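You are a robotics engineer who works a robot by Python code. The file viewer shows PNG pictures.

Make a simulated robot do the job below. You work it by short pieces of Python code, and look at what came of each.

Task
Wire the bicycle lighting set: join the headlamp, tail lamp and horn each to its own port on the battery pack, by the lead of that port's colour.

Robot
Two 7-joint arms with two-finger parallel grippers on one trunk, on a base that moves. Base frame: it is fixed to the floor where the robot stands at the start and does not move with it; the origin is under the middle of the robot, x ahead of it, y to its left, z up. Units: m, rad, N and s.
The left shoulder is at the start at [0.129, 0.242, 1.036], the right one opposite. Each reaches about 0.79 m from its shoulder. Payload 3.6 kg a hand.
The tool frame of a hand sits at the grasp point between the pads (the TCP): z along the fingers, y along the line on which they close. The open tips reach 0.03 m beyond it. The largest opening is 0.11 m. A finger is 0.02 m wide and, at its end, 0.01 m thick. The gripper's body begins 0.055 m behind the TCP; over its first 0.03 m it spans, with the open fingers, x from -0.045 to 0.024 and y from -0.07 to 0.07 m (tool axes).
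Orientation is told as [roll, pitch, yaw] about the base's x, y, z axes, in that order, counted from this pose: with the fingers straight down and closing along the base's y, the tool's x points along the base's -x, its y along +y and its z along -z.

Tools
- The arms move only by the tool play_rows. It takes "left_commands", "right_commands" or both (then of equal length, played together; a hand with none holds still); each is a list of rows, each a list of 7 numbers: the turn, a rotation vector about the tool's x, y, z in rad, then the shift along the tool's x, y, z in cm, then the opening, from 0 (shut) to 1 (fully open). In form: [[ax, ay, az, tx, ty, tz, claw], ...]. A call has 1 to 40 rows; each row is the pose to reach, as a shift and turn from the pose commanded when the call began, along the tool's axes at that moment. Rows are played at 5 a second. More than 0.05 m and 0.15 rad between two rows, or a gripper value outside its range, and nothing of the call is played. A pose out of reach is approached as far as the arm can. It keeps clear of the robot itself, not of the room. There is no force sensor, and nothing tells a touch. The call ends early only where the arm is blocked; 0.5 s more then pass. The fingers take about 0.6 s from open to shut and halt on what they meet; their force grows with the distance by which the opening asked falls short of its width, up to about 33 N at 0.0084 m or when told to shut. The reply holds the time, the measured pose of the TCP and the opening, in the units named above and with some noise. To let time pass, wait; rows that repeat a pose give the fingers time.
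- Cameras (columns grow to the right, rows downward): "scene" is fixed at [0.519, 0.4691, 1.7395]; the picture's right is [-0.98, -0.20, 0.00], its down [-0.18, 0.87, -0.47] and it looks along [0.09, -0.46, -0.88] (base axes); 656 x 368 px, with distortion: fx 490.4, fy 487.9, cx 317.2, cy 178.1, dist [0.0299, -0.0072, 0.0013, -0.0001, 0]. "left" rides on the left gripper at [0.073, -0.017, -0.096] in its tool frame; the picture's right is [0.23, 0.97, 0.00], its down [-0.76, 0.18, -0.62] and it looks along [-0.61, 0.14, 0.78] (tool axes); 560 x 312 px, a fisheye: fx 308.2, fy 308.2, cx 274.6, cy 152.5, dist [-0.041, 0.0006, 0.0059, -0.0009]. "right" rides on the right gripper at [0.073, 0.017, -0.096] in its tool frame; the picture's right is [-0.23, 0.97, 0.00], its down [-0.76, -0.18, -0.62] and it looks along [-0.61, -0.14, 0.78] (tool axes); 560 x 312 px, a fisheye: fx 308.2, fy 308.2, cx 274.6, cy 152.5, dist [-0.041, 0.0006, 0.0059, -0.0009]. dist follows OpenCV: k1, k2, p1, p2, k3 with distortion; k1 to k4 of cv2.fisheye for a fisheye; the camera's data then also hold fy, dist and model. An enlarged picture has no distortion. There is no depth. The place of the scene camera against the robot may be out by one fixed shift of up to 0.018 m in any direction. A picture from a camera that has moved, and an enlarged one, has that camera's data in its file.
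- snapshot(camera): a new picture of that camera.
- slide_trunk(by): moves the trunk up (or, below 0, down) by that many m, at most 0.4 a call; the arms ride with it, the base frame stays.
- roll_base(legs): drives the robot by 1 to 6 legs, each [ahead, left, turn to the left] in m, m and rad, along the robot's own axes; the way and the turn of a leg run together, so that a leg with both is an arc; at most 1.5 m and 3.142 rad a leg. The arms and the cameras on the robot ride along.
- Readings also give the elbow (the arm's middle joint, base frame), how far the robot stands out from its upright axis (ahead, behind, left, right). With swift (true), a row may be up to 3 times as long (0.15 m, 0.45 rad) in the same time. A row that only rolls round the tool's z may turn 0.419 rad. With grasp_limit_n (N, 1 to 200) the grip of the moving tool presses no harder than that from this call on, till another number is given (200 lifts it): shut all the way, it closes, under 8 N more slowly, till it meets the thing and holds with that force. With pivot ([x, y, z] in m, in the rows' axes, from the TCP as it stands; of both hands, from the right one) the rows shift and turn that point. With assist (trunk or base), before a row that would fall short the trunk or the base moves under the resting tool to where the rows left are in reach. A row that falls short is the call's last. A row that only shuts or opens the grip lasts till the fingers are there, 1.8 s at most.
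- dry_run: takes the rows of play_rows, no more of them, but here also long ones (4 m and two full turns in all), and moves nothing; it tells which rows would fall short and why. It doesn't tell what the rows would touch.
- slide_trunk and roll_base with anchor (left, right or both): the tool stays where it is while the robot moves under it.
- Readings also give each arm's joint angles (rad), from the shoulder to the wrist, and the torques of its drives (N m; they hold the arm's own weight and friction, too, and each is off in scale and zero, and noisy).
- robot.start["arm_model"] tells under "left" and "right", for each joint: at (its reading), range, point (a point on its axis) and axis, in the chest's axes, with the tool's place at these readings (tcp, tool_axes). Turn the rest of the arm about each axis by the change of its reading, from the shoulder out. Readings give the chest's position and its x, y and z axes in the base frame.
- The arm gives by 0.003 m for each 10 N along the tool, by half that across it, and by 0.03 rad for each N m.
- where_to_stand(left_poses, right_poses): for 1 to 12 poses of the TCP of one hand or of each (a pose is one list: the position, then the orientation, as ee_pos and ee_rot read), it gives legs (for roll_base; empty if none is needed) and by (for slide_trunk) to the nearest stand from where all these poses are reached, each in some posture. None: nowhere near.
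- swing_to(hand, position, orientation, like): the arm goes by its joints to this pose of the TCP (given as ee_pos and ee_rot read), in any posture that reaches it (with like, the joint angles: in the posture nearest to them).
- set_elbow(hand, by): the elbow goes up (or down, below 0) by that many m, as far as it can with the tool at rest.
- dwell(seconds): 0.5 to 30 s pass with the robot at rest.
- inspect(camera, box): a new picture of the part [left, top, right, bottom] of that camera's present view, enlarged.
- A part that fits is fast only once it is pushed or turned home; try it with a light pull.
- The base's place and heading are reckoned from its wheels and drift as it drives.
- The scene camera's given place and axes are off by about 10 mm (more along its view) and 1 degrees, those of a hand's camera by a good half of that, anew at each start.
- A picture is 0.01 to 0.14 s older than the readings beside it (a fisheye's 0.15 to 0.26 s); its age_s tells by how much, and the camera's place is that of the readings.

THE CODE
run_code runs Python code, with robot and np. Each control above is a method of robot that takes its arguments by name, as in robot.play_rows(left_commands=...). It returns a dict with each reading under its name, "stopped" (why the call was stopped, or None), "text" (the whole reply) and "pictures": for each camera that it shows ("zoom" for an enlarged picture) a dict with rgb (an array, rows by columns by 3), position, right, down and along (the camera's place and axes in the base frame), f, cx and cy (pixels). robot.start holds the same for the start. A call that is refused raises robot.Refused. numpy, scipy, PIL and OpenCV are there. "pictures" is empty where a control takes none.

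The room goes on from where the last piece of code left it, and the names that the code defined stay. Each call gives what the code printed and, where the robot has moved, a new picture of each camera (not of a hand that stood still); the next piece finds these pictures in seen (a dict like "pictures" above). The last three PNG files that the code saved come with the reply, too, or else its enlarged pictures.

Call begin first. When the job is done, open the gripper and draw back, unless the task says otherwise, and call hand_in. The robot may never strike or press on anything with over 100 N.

Request:
begin()

```text
The code runs in /workdir/runs/start0.
time: 0.0
left_ee_pos: [0.3031, 0.1699, 1.2291]
left_ee_rot: [-0.004, 0.002, 0.0]
left_width: 0.11
left_joint angles: [2.944, 0.665, -1.464, 1.758, -1.705, 2.768, -2.925]
left_joint torques: [7.31, -3.18, 4.32, -5.07, 0.06, -0.03, -0.09]
left_elbow: [0.254, 0.408, 1.2685]
right_ee_pos: [0.3303, -0.1127, 1.2131]
right_ee_rot: [-0.001, 0.002, 0.0]
right_width: 0.1099
right_joint angles: [2.822, 0.503, -1.398, 1.709, -1.632, 2.576, -2.69]
right_joint torques: [9.9, -0.28, 3.76, -4.18, 0.03, -0.09, 0.03]
right_elbow: [0.2967, -0.3672, 1.27]
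trunk travel left (down, up): [-0.156, 0.608]
robot x, y, heading: [0.0014, -0.0007, -0.002]
stands out: [0.385, 0.27, 0.478, 0.433]
chest position: [0.1103, 0.0005, 1.0431]
chest axes: [[0.952, 0.0, -0.306], [0.0, 1.0, 0.0], [0.306, 0.0, 0.952]]
at 0 s; pictures: scene, right, left
```

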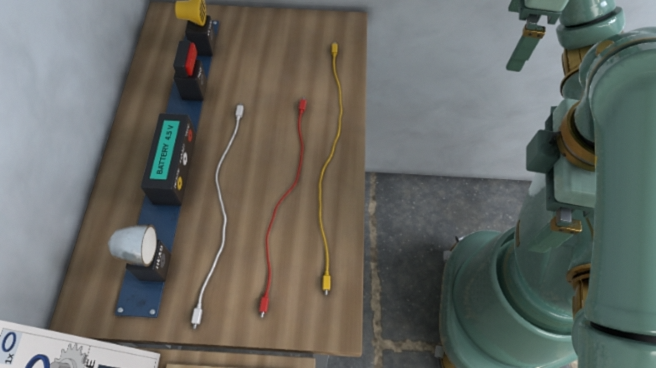

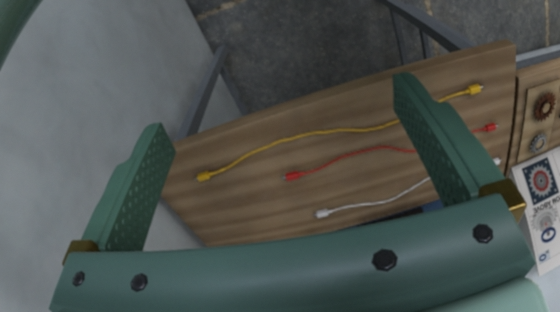

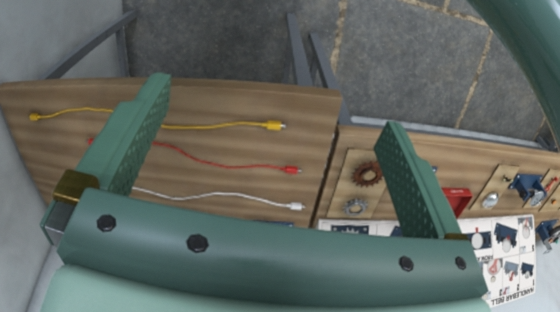

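```python
import json
print(robot.start.keys())
print(robot.start['arm_model'])
for k,p in robot.start['pictures'].items():
    print(k,{a:(b if a!='rgb' else b.shape) for a,b in p.items()})
robot.inspect(camera='scene',box=[90,0,250,110])
robot.inspect(camera='scene',box=[110,95,270,215])
robot.inspect(camera='scene',box=[90,205,340,345])
```

```text
dict_keys(['stopped', 'text', 'time', 'left_ee_pos', 'left_ee_rot', 'left_width', 'left_joint angles', 'left_joint torques', 'left_elbow', 'right_ee_pos', 'right_ee_rot', 'right_width', 'right_joint angles', 'right_joint torques', 'right_elbow', 'trunk travel left (down, up)', 'robot x, y, heading', 'stands out', 'chest position', 'chest axes', 'pictures', 'arm_model'])
{'left': {'at': [2.94507, 0.66497, -1.46468, 1.75824, -1.70536, 2.76844, -2.92465], 'range': [[-1.15192, 2.96706], [-0.40143, 2.56563], [-2.56563, 2.56563], [0.03491, 2.51327], [-2.86234, 2.86234], [-2.86234, 2.86234], [-3.00197, 3.00197]], 'point': [[0.0193, 0.1736, 0.0001], [0.0193, 0.2417, 0.0001], [0.0337, 0.2994, 0.0724], [0.0676, 0.4114, 0.2591], [0.0709, 0.3433, 0.3277], [0.0683, 0.1703, 0.4193], [0.0851, 0.1702, 0.3669]], 'axis': [[0.0, -1.0, 0.0], [-0.9809, 0.0, 0.1947], [-0.1532, -0.617, -0.7719], [0.9881, -0.0833, -0.1296], [0.0132, 0.8838, -0.4677], [0.0234, 0.8468, 0.5314], [-0.3052, 0.0015, 0.9523]], 'slides': [False, False, False, False, False, False, False], 'tcp': [0.1263, 0.17, 0.2384], 'tool_axes': [[-0.9523, -0.0022, -0.3051], [-0.0016, 1.0, -0.0021], [0.3052, -0.0015, -0.9523]]}, 'right': {'at': [2.82202, 0.50318, -1.39783, 1.70938, -1.63276, 2.57541, -2.68885], 'range': [[-1.15192, 2.96706], [-0.40143, 2.56563], [-2.56563, 2.56563], [0.03491, 2.51327], [-2.86234, 2.86234], [-2.86234, 2.86234], [-3.00197, 3.00197]], 'point': [[0.0194, -0.1737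, 0.0001], [0.0194, -0.2417, 0.0001], [0.0451, -0.2869, 0.078], [0.1047, -0.367, 0.2744], [0.1077, -0.2926, 0.3359], [0.0975, -0.1122, 0.4114], [0.1143, -0.1122, 0.359]], 'axis': [[0.0, -1.0, 0.0], [0.9495, 0.0, -0.3137], [0.2748, -0.4823, 0.8318], [-0.9614, -0.1509, 0.2301], [-0.0523, 0.9213, 0.3853], [-0.2081, 0.7786, -0.592], [0.3057, 0.0002, -0.9521]], 'slides': [False, False, False, False, False, False, False], 'tcp': [0.1556, -0.1121, 0.2305], 'tool_axes': [[-0.9521, -0.0004, -0.3057], [-0.0005, 1.0, 0.0001], [0.3057, 0.0002, -0.9521]]}}
scene {'position': array([0.519 , 0.4691, 1.7395]), 'right': array([-0.9799, -0.1994,  0.    ]), 'down': array([-0.1764,  0.8669, -0.4661]), 'along': array([ 0.093 , -0.4568, -0.8847]), 'f': 490.4, 'cx': 317.2, 'cy': 178.1, 'fy': 487.9, 'dist': array([ 0.0299, -0.0072,  0.0013, -0.0001,  0.    ]), 'model': 'radial', 'age_s': 0.063, 'rgb': (368, 656, 3)}
right {'position': array([ 0.2593, -0.0944,  1.3099]), 'right': array([ 0.2274,  0.9738, -0.0011]), 'down': array([ 0.7617, -0.1772,  0.6232]), 'along': array([ 0.6067, -0.1426, -0.7821]), 'f': 308.2, 'cx': 274.6, 'cy': 152.5, 'fy': 308.2, 'dist': array([-0.041 ,  0.0006,  0.0059, -0.0009]), 'model': 'fisheye', 'age_s': 0.229, 'rgb': (312, 560, 3)}
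left {'position': array([0.2318, 0.1518, 1.3262]), 'right': array([-0.2309,  0.9729, -0.0024]), 'down': array([0.7623, 0.1825, 0.621 ]), 'along': array([ 0.6046,  0.1416, -0.7839]), 'f': 308.2, 'cx': 274.6, 'cy': 152.5, 'fy': 308.2, 'dist': array([-0.041 ,  0.0006,  0.0059, -0.0009]), 'model': 'fisheye', 'age_s': 0.214, 'rgb': (312, 560, 3)}
at 0 s; pictures: 002_zoom.png, 003_zoom.png, 004_zoom.png
```

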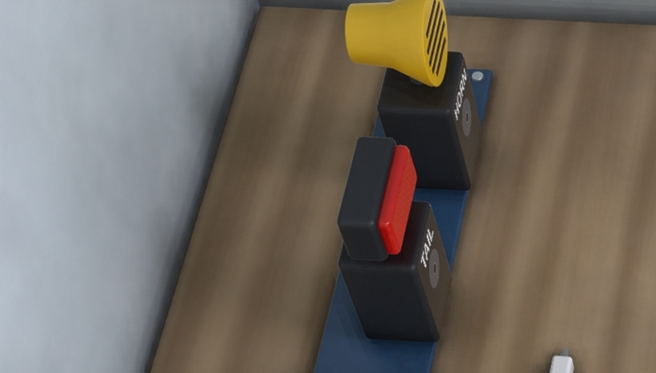

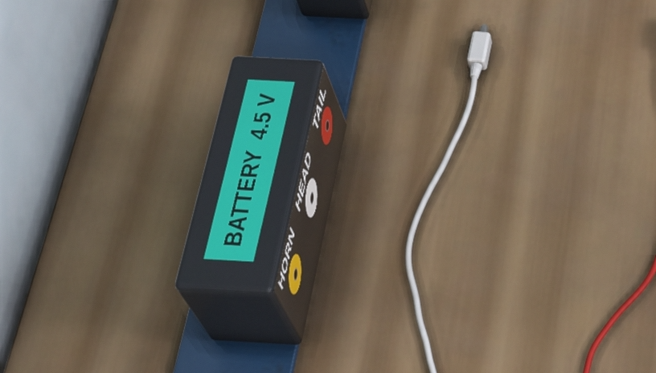

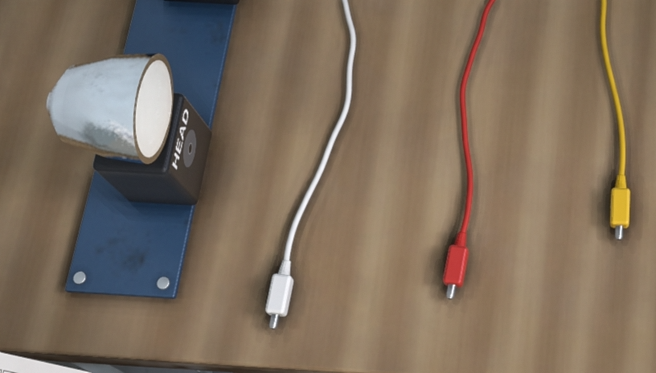

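```python
import cv2, numpy as np
from scipy.spatial.transform import Rotation as Rot
from PIL import Image
np.set_printoptions(precision=4,suppress=True)
def camR(p): return np.array([p['right'],p['down'],p['along']]).T
def Kof(p): return np.array([[p['f'],0,p['cx']],[0,p.get('fy',p['f']),p['cy']],[0,0,1.]])
def ray(p,uv):
    uv=np.array(uv,float).reshape(1,1,2)
    m=p.get('model')
    if m=='fisheye': n=cv2.fisheye.undistortPoints(uv,Kof(p),np.array(p['dist'],float)).ravel()
    elif m=='radial': n=cv2.undistortPoints(uv,Kof(p),np.array(p['dist'],float)).ravel()
    else: n=cv2.undistortPoints(uv,Kof(p),np.zeros(5)).ravel()
    d=camR(p)@np.array([n[0],n[1],1.]); return np.array(p['position'],float),d/np.linalg.norm(d)
def proj(p,X):
    X=np.atleast_2d(np.array(X,float)); c=(X-np.array(p['position']))@camR(p)
    m=p.get('model')
    if m=='fisheye': uv=cv2.fisheye.projectPoints(c.reshape(-1,1,3),np.zeros(3),np.zeros(3),Kof(p),np.array(p['dist'],float))[0]
    else: uv=cv2.projectPoints(c.reshape(-1,1,3),np.zeros(3),np.zeros(3),Kof(p),np.array(p['dist'],float) if m=='radial' else np.zeros(5))[0]
    return uv.reshape(-1,2).squeeze()
def tri(obs):
    A=np.zeros((3,3));b=np.zeros(3);rs=[]
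    for p,uv in obs:
        o,d=ray(p,uv);M=np.eye(3)-np.outer(d,d);A+=M;b+=M@o;rs.append((o,M))
    X=np.linalg.solve(A,b)
    return X,np.array([np.linalg.norm(M@(X-o)) for o,M in rs])
def onz(p,uv,z):
    o,d=ray(p,uv);return o+d*(z-o[2])/d[2]
def onx(p,uv,x):
    o,d=ray(p,uv);return o+d*(x-o[0])/d[0]
P0=robot.start['pictures']
S,L,R=P0['scene'],P0['left'],P0['right']
print('yl',tri([(S,(326.5,283)),(L,(273,125)),(R,(474,90))]))
print('yr',tri([(S,(334,48)),(L,(34,117)),(R,(204,176))]))
print('rl',tri([(S,(264,304)),(L,(291,170)),(R,(490,128))]))
print('rr',tri([(S,(302,105)),(R,(292,176))]))
print('wl',tri([(S,(197,316)),(L,(296,206))]))
print('wr',tri([(S,(239.5,111)),(R,(321,214))]))
```

```text
yl (array([0.546 , 0.2237, 0.853 ]), array([0.0062, 0.01  , 0.0071]))
yr (array([ 0.6407, -0.341 ,  0.8467]), array([0.0048, 0.0087, 0.0065]))
rl (array([0.6477, 0.2851, 0.8528]), array([0.0074, 0.0109, 0.0079]))
rr (array([ 0.6802, -0.1582,  0.856 ]), array([0.0019, 0.0019]))
wl (array([0.7689, 0.3264, 0.8288]), array([0.0056, 0.0056]))
wr (array([ 0.811 , -0.1149,  0.8577]), array([0.001, 0.001]))
at 0 s; pictures: none, as the robot has not moved
```

```python
for n,uv in dict(tbl_nl=(362,356),tbl_nr=(367,12),tbl_fr=(150,3),tbl_fl=(50,330),rail_nl=(158,317),rail_fl=(115,315),rail_nr=(219,19),head_b=(165,281),bat_bl=(180,205),tail_b=(203,100),horn_b=(211,55)).items():
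    print(n,onz(S,uv,0.845))
for n,uv in dict(head=(162,262),bhorn=(179,184),bhead=(184.5,159),btail=(190,135.5),tail=(201,79),horn=(210,35)).items():
    print(n,onz(S,uv,0.875),onz(S,uv,0.89))
print(robot.start['text'])
```

```text
tbl_nl [0.468  0.3328 0.845 ]
tbl_nr [ 0.5851 -0.4809  0.845 ]
tbl_fr [ 1.1268 -0.4011  0.845 ]
tbl_fl [1.0121 0.3969 0.845 ]
rail_nl [0.8352 0.3394 0.845 ]
rail_fl [0.9113 0.3508 0.845 ]
rail_nr [ 0.941  -0.3836  0.845 ]
head_b [0.8456 0.2748 0.845 ]
bat_bl [0.8696 0.1217 0.845 ]
tail_b [ 0.9042 -0.1371  0.845 ]
horn_b [ 0.9259 -0.2677  0.845 ]
head [0.8521 0.2489 0.875 ] [0.8463 0.2527 0.89  ]
bhorn [0.8748 0.09   0.875 ] [0.8686 0.0966 0.89  ]
bhead [0.8827 0.0332 0.875 ] [0.8764 0.0407 0.89  ]
btail [ 0.8898 -0.0234  0.875 ] [ 0.8834 -0.0148  0.89  ]
tail [ 0.9133 -0.1714  0.875 ] [ 0.9065 -0.1603  0.89  ]
horn [ 0.9327 -0.3014  0.875 ] [ 0.9255 -0.288   0.89  ]
time: 0.0
left_ee_pos: [0.3031, 0.1699, 1.2291]
left_ee_rot: [-0.004, 0.002, 0.0]
left_width: 0.11
left_joint angles: [2.944, 0.665, -1.464, 1.758, -1.705, 2.768, -2.925]
left_joint torques: [7.31, -3.18, 4.32, -5.07, 0.06, -0.03, -0.09]
left_elbow: [0.254, 0.408, 1.2685]
right_ee_pos: [0.3303, -0.1127, 1.2131]
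right_ee_rot: [-0.001, 0.002, 0.0]
right_width: 0.1099
right_joint angles: [2.822, 0.503, -1.398, 1.709, -1.632, 2.576, -2.69]
right_joint torques: [9.9, -0.28, 3.76, -4.18, 0.03, -0.09, 0.03]
right_elbow: [0.2967, -0.3672, 1.27]
trunk travel left (down, up): [-0.156, 0.608]
robot x, y, heading: [0.0014, -0.0007, -0.002]
stands out: [0.385, 0.27, 0.478, 0.433]
chest position: [0.1103, 0.0005, 1.0431]
chest axes: [[0.952, 0.0, -0.306], [0.0, 1.0, 0.0], [0.306, 0.0, 0.952]]
at 0 s; pictures: none, as the robot has not moved
```

```python
for uv in [(370,172),(450,176),(525,180)]: print('wall',onz(S,uv,0))
for uv in [(441,300),(446,270),(460,243),(490,230),(445,340)]: print('base',onz(S,uv,0.25),onz(S,uv,0.1))
R0=np.diag([-1.,1,-1])
def Rtool(rpy): return Rot.from_euler('xyz',rpy).as_matrix()@R0
def rpy_of(Rm): return Rot.from_matrix(Rm@R0.T).as_euler('xyz')
print(Rtool([0,-0.4,0.143]))
TH=0.143
lp=[[0.81,0.245,0.91,0,-0.4,TH],[0.84,0.09,0.91,0,-0.4,TH],[0.85,-0.02,0.91,0,-0.4,TH],[0.77,0.31,0.88,0,-0.4,TH+1.57],[0.55,0.21,0.88,0,-0.4,TH+1.57],[0.65,0.27,0.88,0,-0.4,TH+1.57]]
rp=[[0.84,0.03,0.91,0,-0.4,TH],[0.87,-0.17,0.91,0,-0.4,TH],[0.89,-0.3,0.91,0,-0.4,TH],[0.81,-0.11,0.88,0,-0.4,TH-1.57],[0.68,-0.15,0.88,0,-0.4,TH-1.57],[0.64,-0.33,0.88,0,-0.4,TH-1.57]]
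print(robot.where_to_stand(left_poses=lp,right_poses=rp)['text'])
print(robot.where_to_stand(left_poses=lp)['text'])
print(robot.where_to_stand(right_poses=rp)['text'])
print(robot.where_to_stand(left_poses=rp)['text'])
print(robot.where_to_stand(right_poses=lp)['text'])
robot.inspect(camera='scene',box=[330,100,656,368])
```

```text
wall [ 0.4987 -0.499   0.    ]
wall [ 0.1819 -0.5448  0.    ]
wall [-0.1106 -0.5861  0.    ]
base [0.2254 0.0353 0.25  ] [ 0.1959 -0.0083  0.1   ]
base [ 0.2178 -0.0616  0.25  ] [ 0.1875 -0.1151  0.1   ]
base [ 0.181  -0.1602  0.25  ] [ 0.1469 -0.2236  0.1   ]
base [ 0.0891 -0.2248  0.25  ] [ 0.0459 -0.2946  0.1   ]
base [0.2048 0.1497 0.25  ] [0.1731 0.1175 0.1   ]
[[-0.9117 -0.1425  0.3854]
 [-0.1313  0.9898  0.0555]
 [-0.3894  0.     -0.9211]]
legs: [[0.225, 0.075, 0.0]]
by: 0.0
legs: [[0.075, 0.0, 0.0], [0.0, 0.0, -0.524]]
by: -0.1
legs: [[0.225, 0.075, 0.0]]
by: 0.0
legs: [[0.225, -0.225, 0.0], [0.0, 0.0, -0.262]]
by: -0.1
legs: [[0.225, 0.225, 0.0]]
by: 0.0
at 0 s; pictures: scene, 010_zoom.png
```

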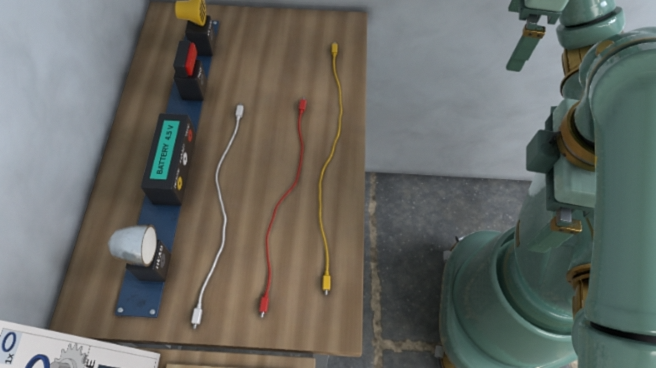

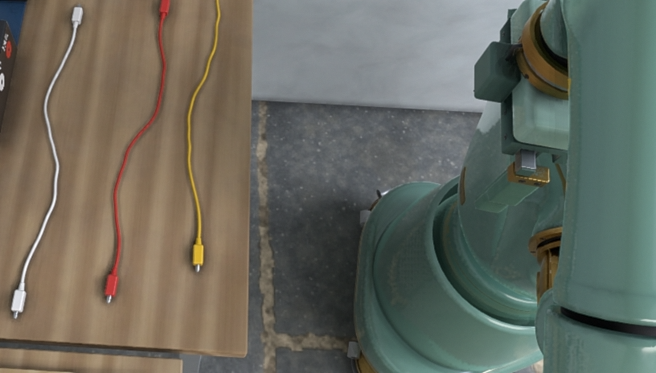

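```python
r=robot.roll_base(legs=[[0,0,0.143],[0.21,0.08,0]])
print(r['text'])
```

```text
time: 4.3
left_ee_pos: [0.4771, 0.3211, 1.2292]
left_ee_rot: [-0.001, 0.002, 0.145]
left_width: 0.11
left_joint angles: [2.946, 0.665, -1.466, 1.758, -1.705, 2.77, -2.927]
left_joint torques: [7.38, -3.03, 4.27, -5.09, 0.06, -0.04, -0.09]
left_elbow: [0.3923, 0.552, 1.2675]
right_ee_pos: [0.5413, 0.0447, 1.2145]
right_ee_rot: [0.0, 0.002, 0.143]
right_width: 0.1099
right_joint angles: [2.822, 0.503, -1.398, 1.709, -1.634, 2.576, -2.691]
right_joint torques: [9.88, 0.04, 3.77, -4.1, 0.03, -0.12, 0.06]
right_elbow: [0.543, -0.2128, 1.273]
trunk travel left (down, up): [-0.156, 0.608]
robot x, y, heading: [0.2005, 0.1099, 0.146]
stands out: [0.385, 0.328, 0.478, 0.433]
chest position: [0.3089, 0.1251, 1.0421]
chest axes: [[0.9424, 0.1353, -0.3059], [-0.1421, 0.9898, 0.0], [0.3028, 0.0435, 0.9521]]
at 4 s; pictures: scene, right, left
```

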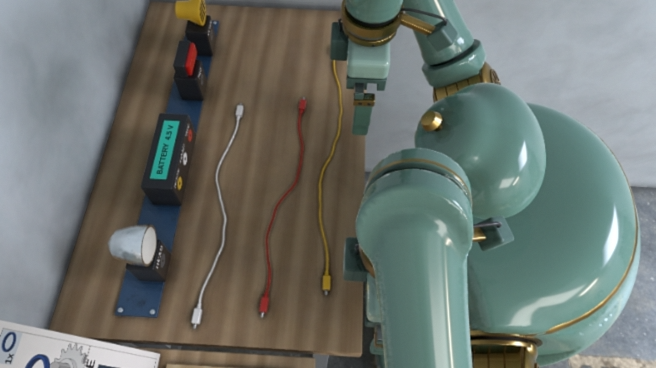

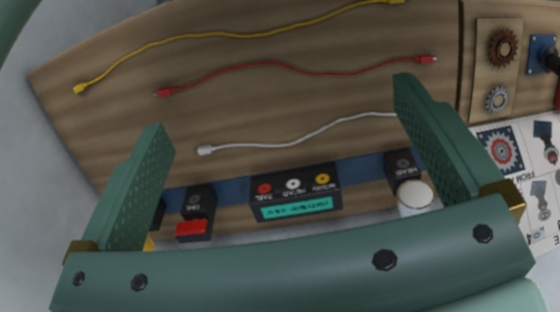

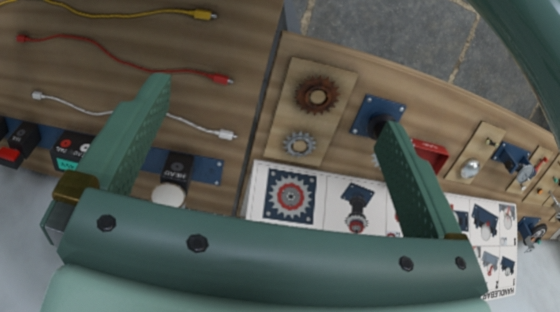

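```python
from scipy.optimize import least_squares
U=np.array([np.cos(TH),np.sin(TH),0]);V=np.array([-np.sin(TH),np.cos(TH),0]);Z=np.array([0,0,1.])
TB=np.array([U,V,Z]).T
def W(u,v,z): return TB@np.array([u,v,z])
def T(X): return np.array(X)@TB
AM=robot.start['arm_model']
ST={'r':r}
def fk(h,q,rd=None):
    rd=rd or ST['r']; m=AM[h]
    Rm=np.eye(3);t=np.zeros(3);pts=[]
    for i in range(7):
        p=np.array(m['point'][i]);a=np.array(m['axis'][i]);a=a/np.linalg.norm(a)
        pts.append(Rm@p+t)
        Ri=Rot.from_rotvec(a*(q[i]-m['at'][i])).as_matrix()
        t=t+Rm@(p-Ri@p);Rm=Rm@Ri
    C=np.array(rd['chest axes']).T;c=np.array(rd['chest position'])
    return C@(Rm@np.array(m['tcp'])+t)+c, C@Rm@np.array(m['tool_axes']).T, np.array(pts)@C.T+c
print(fk('left',r['left_joint angles']))
def ik(h,pos,Rm,q0,w=0.002,qref=None):
    rg=np.array(AM[h]['range']);qref=np.array(q0 if qref is None else qref)
    def f(q):
        p,Rq,_=fk(h,q)
        return np.r_[p-pos,0.3*Rot.from_matrix(Rq@Rm.T).as_rotvec(),w*(q-qref)]
    s=least_squares(f,np.clip(q0,rg[:,0]+1e-3,rg[:,1]-1e-3),bounds=(rg[:,0],rg[:,1]),max_nfev=60)
    return s.x,np.linalg.norm(s.fun[:6])
def ori(yaw,pitch,roll=0): return Rtool([roll,-pitch,TH+yaw])
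import time
t0=time.time()
for h,tg in [('left',[(0.845,0.125,.91,0),(0.845,-0.036,.91,0),(0.845,-0.15,.91,0),(0.8,0.2,.88,1.57),(0.57,0.13,.88,1.57),(0.67,0.18,.88,1.57),(0.78,-0.22,.88,-1.57)]),('right',[(0.845,0.125,.91,0),(0.845,-0.09,.91,0),(0.845,-0.3,.91,0),(0.845,-0.43,.91,0),(0.78,-0.22,.88,-1.57),(0.65,-0.24,.88,-1.57),(0.58,-0.42,.88,-1.57),(0.8,0.2,.88,1.57),(0.57,0.13,.88,1.57)])]:
    for u,v,z,y in tg:
        q,e=ik(h,W(u,v,z),ori(y,0.4),r[h+'_joint angles'])
        print(h,u,v,y,q.round(2),round(e,4),T(fk(h,q)[2][3]).round(2))
print(time.time()-t0)
```

```text
(array([0.4757, 0.3209, 1.2305]), array([[-0.9896, -0.1435, -0.0021],
       [-0.1436,  0.9896, -0.0013],
       [ 0.0024, -0.001 , -1.    ]]), array([[0.3025, 0.2995, 1.0363],
       [0.2928, 0.367 , 1.0363],
       [0.32  , 0.4291, 1.1008],
       [0.3924, 0.5527, 1.2682],
       [0.426 , 0.4887, 1.3325],
       [0.4761, 0.3212, 1.4205],
       [0.476 , 0.3211, 1.3654]]))
left 0.845 0.125 0 [ 2.01  0.3  -1.6   1.53 -2.36  1.75 -2.44] 0.0 [0.65 0.39 1.08]
left 0.845 -0.036 0 [ 2.05 -0.24 -1.66  0.95 -2.25  1.69 -2.44] 0.0 [0.63 0.22 1.08]
left 0.845 -0.15 0 [ 1.99 -0.4  -1.57  0.82 -2.35  1.64 -2.4 ] 0.0584 [0.62 0.17 1.07]
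left 0.8 0.2 1.57 [ 1.97  0.26 -1.64  1.39 -2.59  2.44 -1.41] 0.0 [0.65 0.37 1.06]
left 0.57 0.13 1.57 [ 1.82  0.12 -1.46  2.1  -2.7   2.86 -0.84] 0.0001 [0.65 0.33 1.02]
left 0.67 0.18 1.57 [ 1.86  0.33 -1.48  1.92 -2.82  2.83 -1.24] 0.0 [0.65 0.39 1.03]
left 0.78 -0.22 -1.57 [ 2.24 -0.4  -2.05  1.25 -1.57  0.67 -3.  ] 0.1272 [0.61 0.18 1.12]
right 0.845 0.125 0 [ 2.07  0.01 -1.68  1.27 -2.25  1.68 -2.37] 0.0 [ 0.65 -0.14  1.09]
right 0.845 -0.09 0 [ 2.06  0.65 -1.66  1.71 -2.27  1.65 -2.54] 0.0 [ 0.6  -0.33  1.08]
right 0.845 -0.3 0 [ 2.13  1.08 -1.75  1.63 -2.1   1.5  -3.  ] 0.0 [ 0.51 -0.42  1.07]
right 0.845 -0.43 0 [ 2.66  1.09 -2.57  1.54 -1.74  1.05 -3.  ] 0.0447 [ 0.47 -0.43  1.13]
right 0.78 -0.22 -1.57 [ 2.07  0.76 -1.78  1.71 -2.5   2.26 -1.48] 0.0 [ 0.58 -0.36  1.08]
right 0.65 -0.24 -1.57 [ 2.11  1.07 -1.76  2.26 -2.55  2.4  -1.32] 0.0 [ 0.51 -0.42  1.07]
right 0.58 -0.42 -1.57 [ 2.25  1.74 -1.83  2.29 -2.83  2.42 -2.01] 0.0 [ 0.32 -0.47  1.02]
right 0.8 0.2 1.57 [ 2.39 -0.04 -2.21  1.68 -1.57  0.5  -3.  ] 0.1081 [ 0.62 -0.13  1.17]
right 0.57 0.13 1.57 [ 2.23  0.26 -1.8   2.24 -1.82  1.04 -3.  ] 0.0001 [ 0.63 -0.21  1.14]
1.888608455657959
at 4 s; pictures: none, as the robot has not moved
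```

```python
from scipy.spatial.transform import Slerp
CMD={};GR={'left':1.0,'right':1.0}
def meas(h,rd=None):
    rd=rd or ST['r']; return np.array(rd[h+'_ee_pos']),Rtool(rd[h+'_ee_rot'])
def sync(h): CMD[h]=meas(h)
sync('left');sync('right')
def mkrows(h,wps,step=0.03,astep=0.1):
    # wps: list of (pos,R,grip)
    p0,Rc=CMD[h];rows=[];poses=[];pp,Rp,gp=p0,Rc,GR[h]
    for p,Rm,g in wps:
        p=pp if p is None else np.array(p,float);Rm=Rp if Rm is None else Rm;g=gp if g is None else g
        rv=Rot.from_matrix(Rp.T@Rm).as_rotvec()
        n=max(1,int(np.ceil(max(np.linalg.norm(p-pp)/step,np.linalg.norm(rv)/astep)-1e-6)))
        for i in range(1,n+1):
            s=i/n;pi=pp+(p-pp)*s;Ri=Rp@Rot.from_rotvec(rv*s).as_matrix()
            rows.append(list(Rot.from_matrix(Rc.T@Ri).as_rotvec())+list(100*Rc.T@(pi-p0))+[float(g)]);poses.append((pi,Ri))
        pp,Rp,gp=p,Rm,g
    return [[float(x) for x in r_] for r_ in rows],poses
def dry(h,wps,**k):
    rows,_=mkrows(h,wps,**k); d=robot.dry_run(**{h+'_commands':rows}); print('dry',len(rows),d['text']); return d
def status(h):
    rd=ST['r'];p,Rm=meas(h);pc,Rc=CMD[h]
    print(h,'t',rd['time'],'uvz',T(p),'err mm',(T(p-pc)*1000).round(1),'rot err',T(Rot.from_matrix(Rm@Rc.T).as_rotvec()).round(3),'w',rd[h+'_width'],'q',np.array(rd[h+'_joint angles']).round(2),'elb',T(rd[h+'_elbow']).round(2),'stop',rd['stopped'])
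def go(h,wps,step=0.03,astep=0.1,quiet=False,**kw):
    rows,poses=mkrows(h,wps,step,astep)
    assert len(rows)<=40,len(rows)
    rd=robot.play_rows(**{h+'_commands':rows},**kw);ST['r']=rd
    CMD[h]=poses[-1];GR[h]=rows[-1][6]
    if not quiet or rd['stopped']: status(h)
    if rd['stopped']:
        print(rd['text']);sync(h);raise RuntimeError('stopped')
    return rd
dry('right',[(W(0.68,-0.12,1.02),ori(0,0.4),None)])
dry('left',[(W(0.68,0.17,1.02),ori(0,0.4),None)])
```

```text
dry 9 every row is in reach
dry 10 every row is in reach
at 4 s; pictures: scene
```

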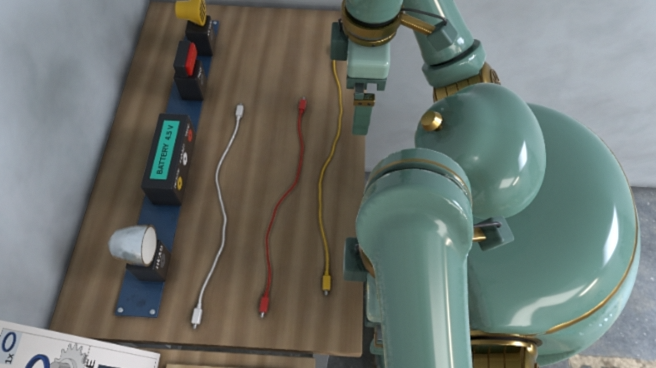

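```python
PICS={}
def keep(name,h,rd=None):
    rd=rd or robot.snapshot(camera=h); PICS[name]=dict(rd['pictures'][h]); PICS[name]['rd']={k:v for k,v in rd.items() if k!='pictures'};PICS[name]['h']=h; return PICS[name]
go('right',[(W(0.68,-0.12,1.02),ori(0,0.4),None)])
go('left',[(W(0.68,0.17,1.02),ori(0,0.4),None)])
rd=robot.snapshot(camera='left');print(rd.keys(),rd['text'])
```

```text
right t 7.2 uvz [ 0.6822 -0.1183  1.0215] err mm [2.2 1.7 1.5] rot err [0.003 0.003 0.002] w 0.1099 q [ 2.39  0.91 -1.54  2.24 -2.09  1.98 -2.46] elb [ 0.53 -0.39  1.14] stop None
left t 10.1 uvz [0.68   0.1698 1.0226] err mm [ 0.  -0.2  2.6] rot err [-0.003  0.003 -0.   ] w 0.11 q [ 2.35  0.54 -1.48  2.12 -2.13  2.01 -2.22] elb [0.59 0.46 1.16] stop None
dict_keys(['stopped', 'text', 'taken', 'pictures']) taken
at 10 s; pictures: scene, right, left
```

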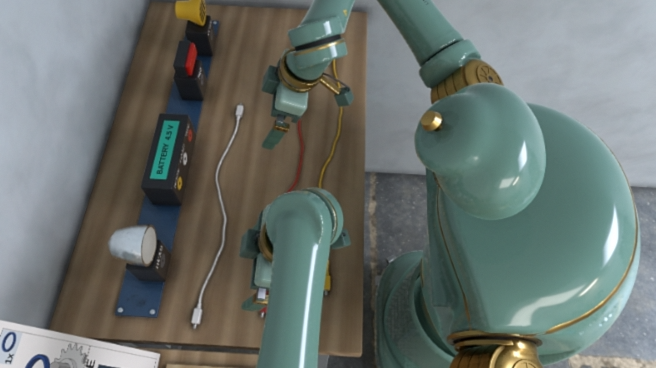

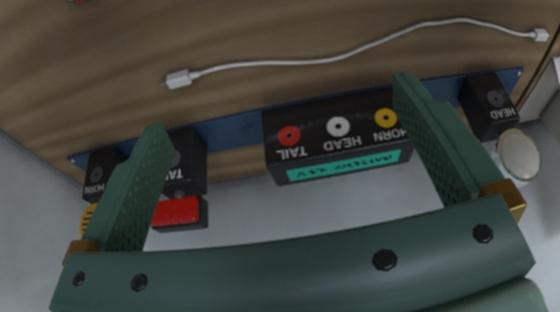

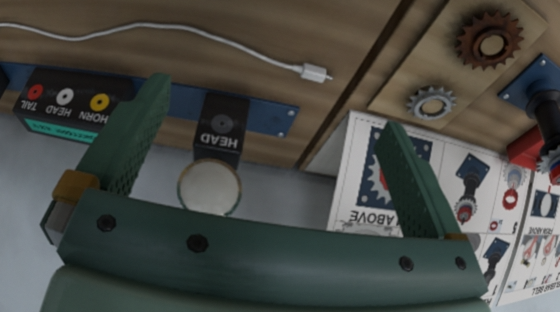

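```python
for i in range(4):
    p=robot.snapshot(camera='right')['pictures']['right'];print(p['position'],p['along'],p['right'])
a=robot.inspect(camera='right',box=[260,85,420,175]);print({k:(v if k!='rgb' else v.shape) for k,v in a['pictures']['zoom'].items()})
b=robot.inspect(camera='left',box=[280,50,350,95])
c=robot.inspect(camera='left',box=[180,95,270,150])
```

```text
[ 0.5874 -0.0169  1.0806] [ 0.8732 -0.0131 -0.4872] [0.0658 0.9937 0.0913]
[ 0.5874 -0.0169  1.0806] [ 0.8732 -0.0131 -0.4872] [0.0658 0.9937 0.0913]
[ 0.5874 -0.0169  1.0806] [ 0.8732 -0.0131 -0.4872] [0.0658 0.9937 0.0913]
[ 0.5874 -0.0169  1.0806] [ 0.8732 -0.0131 -0.4872] [0.0658 0.9937 0.0913]
{'position': array([ 0.5874, -0.0169,  1.0806]), 'right': array([0.0658, 0.9937, 0.0913]), 'down': array([ 0.4829, -0.1119,  0.8685]), 'along': array([ 0.8732, -0.0131, -0.4872]), 'f': 973.9, 'cx': 46.8, 'cy': 359.8, 'age_s': 0.243, 'rgb': (560, 560, 3)}
at 10 s; pictures: 025_zoom.png, 026_zoom.png, 027_zoom.png
```

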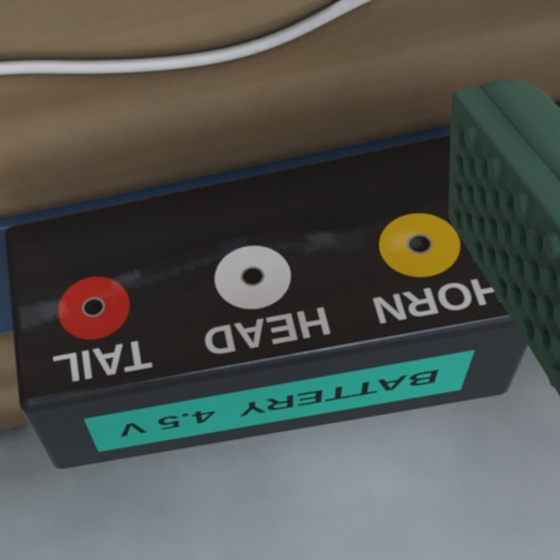

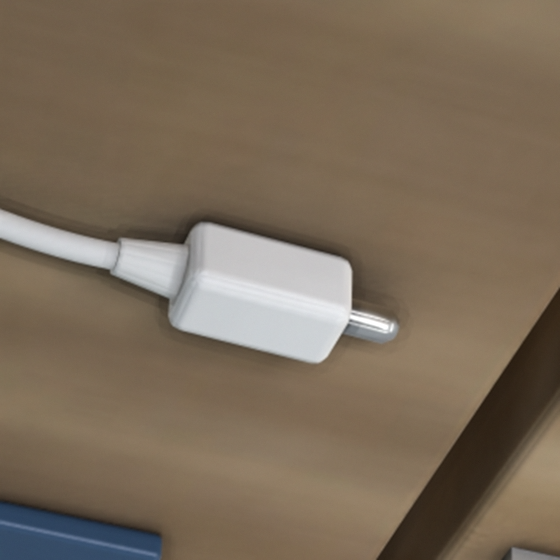

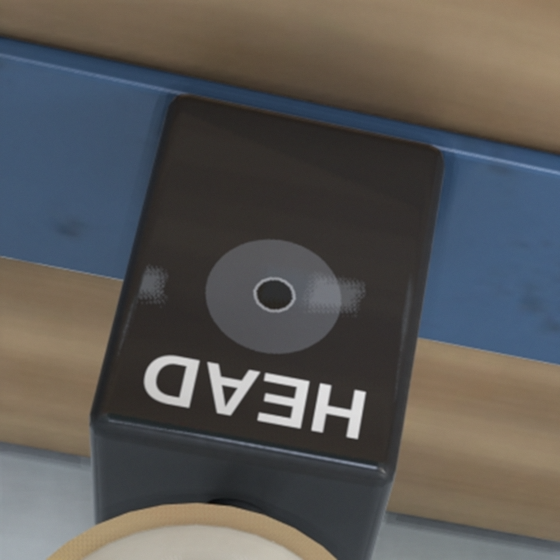

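```python
import os
from scipy import ndimage as ndi
def rect(p,c,e1,e2,half=0.02,res=0.0001):
    n=int(round(half/res));g=np.arange(-n,n+1)*res
    X=c[None,None,:]+g[None,:,None]*e1+g[:,None,None]*e2
    uv=proj(p,X.reshape(-1,3)).reshape(2*n+1,2*n+1,2).astype(np.float32)
    return cv2.remap(np.ascontiguousarray(p['rgb']),uv[...,0],uv[...,1],cv2.INTER_CUBIC)
def zoomat(h,X,half=45,base=None):
    base=base or robot.snapshot(camera=h)['pictures'][h]
    u,v=proj(base,X);Hh,Ww=base['rgb'].shape[:2]
    if not(0<u<Ww and 0<v<Hh): return None
    l=int(np.clip(u-half,0,Ww-2*half));t=int(np.clip(v-half,0,Hh-2*half))
    return robot.inspect(camera=h,box=[l,t,l+2*half,t+2*half])['pictures']['zoom']
def save(name,ims,rot=False):
    if not isinstance(ims,list): ims=[ims]
    Hh=max(i.shape[0] for i in ims)
    ims=[np.pad(i,((0,Hh-i.shape[0]),(0,2),(0,0))) for i in ims]
    Image.fromarray(np.hstack(ims).astype(np.uint8)).save(name+'.png')
pl=robot.snapshot(camera='left')['pictures']['left'];pr=robot.snapshot(camera='right')['pictures']['right']
za=a['pictures']['zoom'];zc=c['pictures']['zoom']
SK={}
for n,uvr,uvl in [('btail',(93,306),(34,92)),('bhead',(252,276),(64,97)),('bhorn',(419,244),(99.5,102))]:
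    X,e=tri([(za,uvr),(pl,uvl)]);SK[n]=X;print(n,T(X),e)
X,e=tri([(zc,(274,294)),(pr,(496,98))]);SK['head']=X;print('head',T(X),e)
u0=T(SK['bhead'])[0]
def onu(p,uv,u):
    o,d=ray(p,uv);return o+d*(u-o@U)/(d@U)
SK['tail']=onu(pr,(171,158),u0);SK['horn']=onu(pr,(96,174),u0)
print(T(SK['tail']),T(SK['horn']))
save('a',[rect(za,SK[n],-V,-Z) for n in ['bhorn','bhead','btail']]+[rect(zc,SK['head'],-V,-Z)])
```

```text
btail [ 0.8673 -0.1282  0.897 ] [0.0024 0.0024]
bhead [ 0.8678 -0.0725  0.897 ] [0.0023 0.0023]
bhorn [ 0.8677 -0.0165  0.8964] [0.0028 0.0028]
head [0.8627 0.1388 0.8989] [0.0019 0.0019]
[ 0.8678 -0.2751  0.8987] [ 0.8678 -0.4046  0.8992]
at 10 s; pictures: a.png
```

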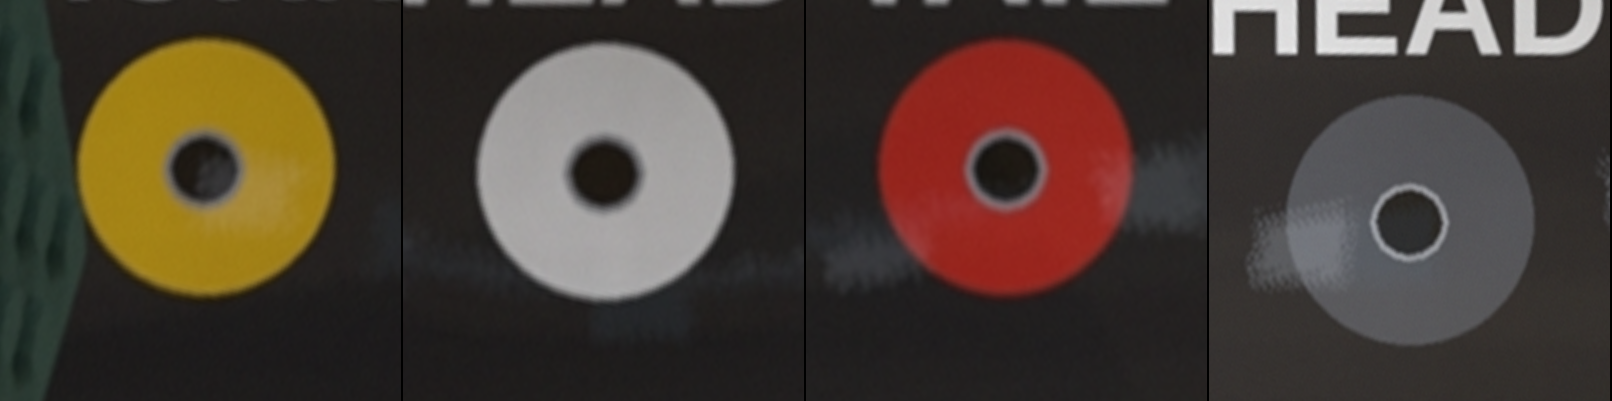

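```python
def ringfit(p,c,r0=0.0127,half=0.026,res=0.0002):
    im=rect(p,c,-V,-Z,half,res).astype(np.float32);n=im.shape[0]//2
    im=cv2.GaussianBlur(im,(0,0),1.0)
    lg=np.log(im+15)
    th=np.linspace(0,2*np.pi,120,endpoint=False);cs,sn=np.cos(th),np.sin(th)
    gx=np.stack([cv2.Sobel(lg[...,k],cv2.CV_32F,1,0) for k in range(3)],-1).max(-1)+np.stack([cv2.Sobel(lg[...,k],cv2.CV_32F,1,0) for k in range(3)],-1).min(-1)
    gy=np.stack([cv2.Sobel(lg[...,k],cv2.CV_32F,0,1) for k in range(3)],-1).max(-1)+np.stack([cv2.Sobel(lg[...,k],cv2.CV_32F,0,1) for k in range(3)],-1).min(-1)
    mag=np.hypot(gx,gy);s=np.minimum(mag,0.5)/(mag+1e-6);gx*=s;gy*=s
    R_=r0/res;k=int(R_+8);yy,xx=np.mgrid[-k:k+1,-k:k+1];rr=np.hypot(xx,yy)+1e-6;w=np.exp(-(rr-R_)**2/(2*2.5**2))
    sc=cv2.filter2D(gx,-1,(-w*xx/rr).astype(np.float32),borderType=cv2.BORDER_CONSTANT)+cv2.filter2D(gy,-1,(-w*yy/rr).astype(np.float32),borderType=cv2.BORDER_CONSTANT)
    m=int(R_*0.9);sc[:m]=0;sc[-m:]=0;sc[:,:m]=0;sc[:,-m:]=0
    cy,cx=np.unravel_index(sc.argmax(),sc.shape);x=np.array([cx,cy,R_],float)
    g=im.max(-1)
    for wd in (8,4):
        rs=np.arange(x[2]-wd,x[2]+wd,0.2)
        pr_=ndi.map_coordinates(g,[x[1]+sn[:,None]*rs,x[0]+cs[:,None]*rs],order=1)
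        d=-ndi.gaussian_filter1d(pr_,5,axis=1,order=1,mode='nearest');j=d.argmax(1);ok=(j>0)&(j<len(rs)-1)&(d.max(1)>0.25*np.median(d.max(1)))
        px=x[0]+cs*rs[j];py=x[1]+sn*rs[j]
        if ok.sum()<10: return None
        f=lambda x:np.hypot(px[ok]-x[0],py[ok]-x[1])-x[2]
        x=least_squares(f,x,loss='cauchy',f_scale=0.4).x
    inl=(np.abs(f(x))<0.9).sum()/120
    X=c+(x[0]-n)*res*(-V)+(x[1]-n)*res*(-Z)
    vis=im.astype(np.uint8).copy();cv2.circle(vis,(int(x[0]*16),int(x[1]*16)),int(x[2]*16),(0,255,0),1,cv2.LINE_AA,4)
    return dict(X=X,r=x[2]*res,inl=inl,vis=vis)
def avgpose(h,n=3):
    ps=[];rs=[];qs=[]
    for i in range(n):
        rd=robot.dwell(seconds=0.5);ST['r']=rd;p,Rm=meas(h,rd);ps.append(p);rs.append(Rm);qs.append(rd[h+'_joint angles'])
    return np.mean(ps,0),Rot.from_matrix(rs).mean().as_matrix(),np.array(ps),np.array(rs)
for h in ['left','right']:
    p,Rm,ps,rs=avgpose(h,8);print(h,ps.std(0),Rot.from_matrix(rs@Rm.T).as_rotvec().std(0))
    pic=robot.snapshot(camera=h)['pictures'][h];pm,Rmm=meas(h)
    print(Rmm.T@(pic['position']-pm),'\n',Rmm.T@camR(pic))
vis=[]
for h in ['left','right']:
    for n in SK:
        z=zoomat(h,SK[n])
        if z is None: continue
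        f=ringfit(z,SK[n])
        if f: print(h,n,T(f['X']),round(f['r'],5),f['inl']);vis.append(f['vis'])
save('a',vis[:5]);save('b',vis[5:])
```

```text
left [0. 0. 0.] [0.     0.     0.0007]
[ 0.0718 -0.0175 -0.0946] 
 [[ 0.2269 -0.7606 -0.6083]
 [ 0.9739  0.1767  0.1424]
 [-0.0009 -0.6248  0.7808]]
right [0. 0. 0.] [0. 0. 0.]
[ 0.0724  0.0182 -0.0945] 
 [[-0.2269 -0.7617 -0.6069]
 [ 0.974  -0.1782 -0.1405]
 [-0.001  -0.6229  0.7822]]
left btail [ 0.8673 -0.1285  0.8938] 0.0128 0.6916666666666667
left bhead [ 0.8678 -0.0736  0.8935] 0.01279 0.8583333333333333
left bhorn [ 0.8677 -0.018   0.8939] 0.01273 0.975
left head [0.8627 0.1374 0.8977] 0.01234 1.0
right btail [ 0.8673 -0.1281  0.9004] 0.01261 1.0
right bhead [ 0.8678 -0.0727  0.8999] 0.01271 1.0
right bhorn [ 0.8677 -0.0171  0.8998] 0.01274 1.0
right head [0.8627 0.1363 0.9025] 0.01257 0.9916666666666667
right tail [ 0.8678 -0.2739  0.9005] 0.01259 0.475
right horn [ 0.8678 -0.4036  0.901 ] 0.01254 1.0
at 18 s; pictures: scene, a.png, b.png
```

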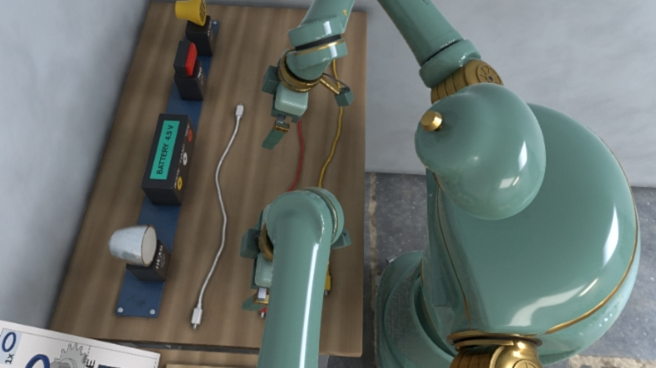

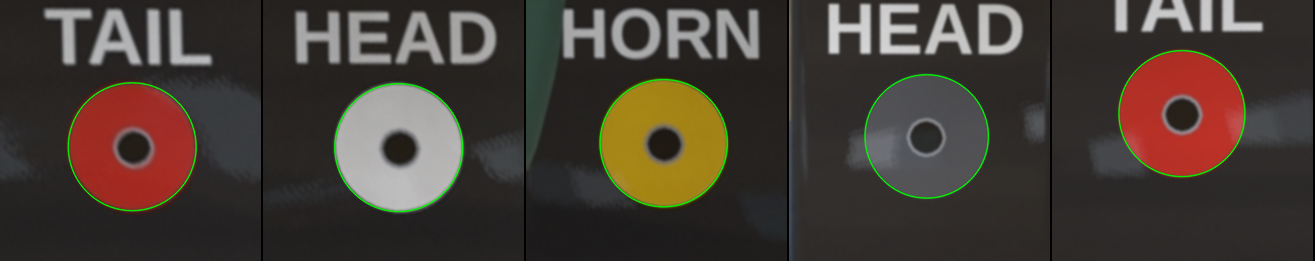

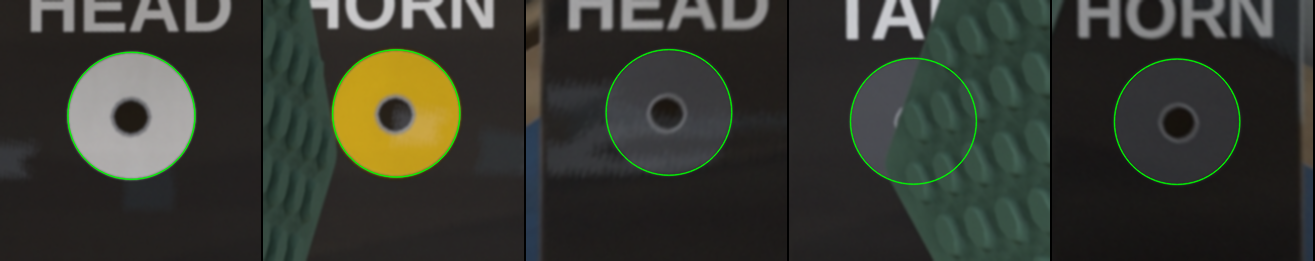

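```python
OBS=[];VIEWS=[]
def observe(h,names=None,show=False):
    base=robot.snapshot(camera=h)['pictures'][h];vis=[];out={}
    vw=dict(h=h,cam=(np.array(base['position']),camR(base)),ee=meas(h),cmd=CMD[h],q=np.array(ST['r'][h+'_joint angles']),rd={k:v for k,v in ST['r'].items() if k!='pictures'},base=base);VIEWS.append(vw)
    for n in (names or SK):
        o=np.array(base['position']);d=SK[n]-o;dist=np.linalg.norm(d)
        if d@U/dist<0.45 or dist>0.5 or d@base['along']/dist<0.6: continue
        z=zoomat(h,SK[n],half=int(np.clip(0.032/dist*308,40,100)),base=base)
        if z is None: continue
        f=ringfit(z,SK[n])
        if f and f['inl']>0.7 and abs(f['r']-0.0126)<0.0008:
            dc=camR(z).T@(f['X']-z['position'])
            OBS.append(dict(v=len(VIEWS)-1,n=n,d=dc/np.linalg.norm(dc),dist=np.linalg.norm(dc),r=f['r'],inl=f['inl']));vis.append(f['vis']);out[n]=f
    print('  ',h,{n:(T(f['X'])[1:].round(4).tolist(),round(f['r']*1e3,2),round(f['inl'],2)) for n,f in out.items()})
    if show and vis: save('rings',vis)
    return out
observe('left');observe('right')
go('left',[(W(0.62,0.30,1.06),ori(0,0.4),None)])
for u,v,z,y,p_,ro in [(0.77,-0.07,0.95,0,0.55,0),(0.76,-0.15,0.95,0.6,0.5,0),(0.75,0.0,0.96,-0.6,0.5,0),(0.76,-0.07,1.0,0,0.15,0),(0.75,-0.07,0.95,0,0.8,0)]:
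    go('right',[(W(u,v,z),ori(y,p_,ro),None)]);robot_r=robot.dwell(seconds=0.5);ST['r']=robot_r;observe('right')
```

```text
left {'btail': ([-0.1286, 0.8937], np.float64(12.77), np.float64(0.72)), 'bhead': ([-0.0735, 0.8936], np.float64(12.78), np.float64(0.88)), 'bhorn': ([-0.0179, 0.8939], np.float64(12.72), np.float64(0.99)), 'head': ([0.1373, 0.8976], np.float64(12.32), np.float64(1.0))}
   right {'btail': ([-0.128, 0.9004], np.float64(12.62), np.float64(1.0)), 'bhead': ([-0.0727, 0.9], np.float64(12.71), np.float64(1.0)), 'bhorn': ([-0.0171, 0.8999], np.float64(12.73), np.float64(1.0)), 'head': ([0.1364, 0.9025], np.float64(12.57), np.float64(0.99)), 'horn': ([-0.4035, 0.901], np.float64(12.53), np.float64(1.0))}
left t 19.7 uvz [0.6189 0.2982 1.0629] err mm [-1.1 -1.8  2.9] rot err [-0.005  0.001 -0.001] w 0.11 q [ 2.48  1.02 -1.39  2.35 -1.99  2.16 -2.52] elb [0.49 0.57 1.15] stop None
right t 21.2 uvz [ 0.7717 -0.0652  0.9495] err mm [ 1.7  4.8 -0.5] rot err [-0.002  0.002 -0.001] w 0.1099 q [ 2.18  0.71 -1.65  2.09 -2.4   1.76 -2.28] elb [ 0.59 -0.34  1.11] stop None
   right {'btail': ([-0.1292, 0.8999], np.float64(12.64), np.float64(1.0)), 'bhead': ([-0.0739, 0.8996], np.float64(12.71), np.float64(1.0)), 'bhorn': ([-0.0181, 0.8997], np.float64(12.74), np.float64(1.0)), 'head': ([0.1351, 0.902], np.float64(12.49), np.float64(1.0)), 'tail': ([-0.2758, 0.8995], np.float64(12.64), np.float64(1.0)), 'horn': ([-0.4064, 0.8993], np.float64(12.6), np.float64(1.0))}
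right t 23.6 uvz [ 0.7607 -0.1471  0.9516] err mm [0.7 2.9 1.6] rot err [ 0.005 -0.    -0.025] w 0.1099 q [ 2.54  1.02 -2.1   2.08 -1.79  1.17 -3.01] elb [ 0.49 -0.41  1.14] stop None
   right {'btail': ([-0.1271, 0.9004], np.float64(12.66), np.float64(1.0)), 'bhead': ([-0.071, 0.9001], np.float64(12.79), np.float64(1.0)), 'bhorn': ([-0.0149, 0.8999], np.float64(12.81), np.float64(1.0)), 'tail': ([-0.2739, 0.9006], np.float64(12.66), np.float64(1.0))}
right t 27.0 uvz [0.7547 0.005  0.9605] err mm [4.7 5.  0.5] rot err [-0.001 -0.004 -0.025] w 0.1099 q [ 2.52  0.22 -2.01  1.83 -1.99  1.72 -1.57] elb [ 0.59 -0.21  1.21] stop None
   right {'btail': ([-0.1268, 0.9018], np.float64(12.49), np.float64(1.0)), 'bhead': ([-0.0725, 0.9016], np.float64(12.61), np.float64(1.0)), 'bhorn': ([-0.0174, 0.9016], np.float64(12.63), np.float64(1.0)), 'tail': ([-0.2709, 0.9016], np.float64(12.46), np.float64(1.0))}
right t 29.3 uvz [ 0.7626 -0.0661  0.9995] err mm [ 2.6  3.9 -0.5] rot err [-0.    -0.001 -0.02 ] w 0.1099 q [ 2.53  0.55 -1.96  1.74 -1.68  1.68 -2.56] elb [ 0.57 -0.3   1.2 ] stop None
   right {'btail': ([-0.1271, 0.9015], np.float64(12.56), np.float64(1.0)), 'bhead': ([-0.0722, 0.9007], np.float64(12.67), np.float64(1.0)), 'bhorn': ([-0.0168, 0.9006], np.float64(12.7), np.float64(1.0)), 'head': ([0.1354, 0.9044], np.float64(12.42), np.float64(1.0))}
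right t 31.6 uvz [ 0.7526 -0.0659  0.9506] err mm [2.6 4.1 0.6] rot err [ 0.005 -0.005 -0.023] w 0.1099 q [ 2.56  0.63 -2.12  2.32 -2.52  1.45 -1.72] elb [ 0.56 -0.32  1.19] stop None
   right {'btail': ([-0.1299, 0.9006], np.float64(12.64), np.float64(1.0)), 'bhead': ([-0.0743, 0.9004], np.float64(12.74), np.float64(1.0)), 'bhorn': ([-0.0184, 0.9003], np.float64(12.78), np.float64(1.0)), 'head': ([0.1363, 0.9012], np.float64(12.58), np.float64(1.0)), 'tail': ([-0.2762, 0.9009], np.float64(12.62), np.float64(1.0)), 'horn': ([-0.4061, 0.9012], np.float64(12.57), np.float64(1.0))}
at 32 s; pictures: scene, right, left, 122_zoom.png, 123_zoom.png, 124_zoom.png
```

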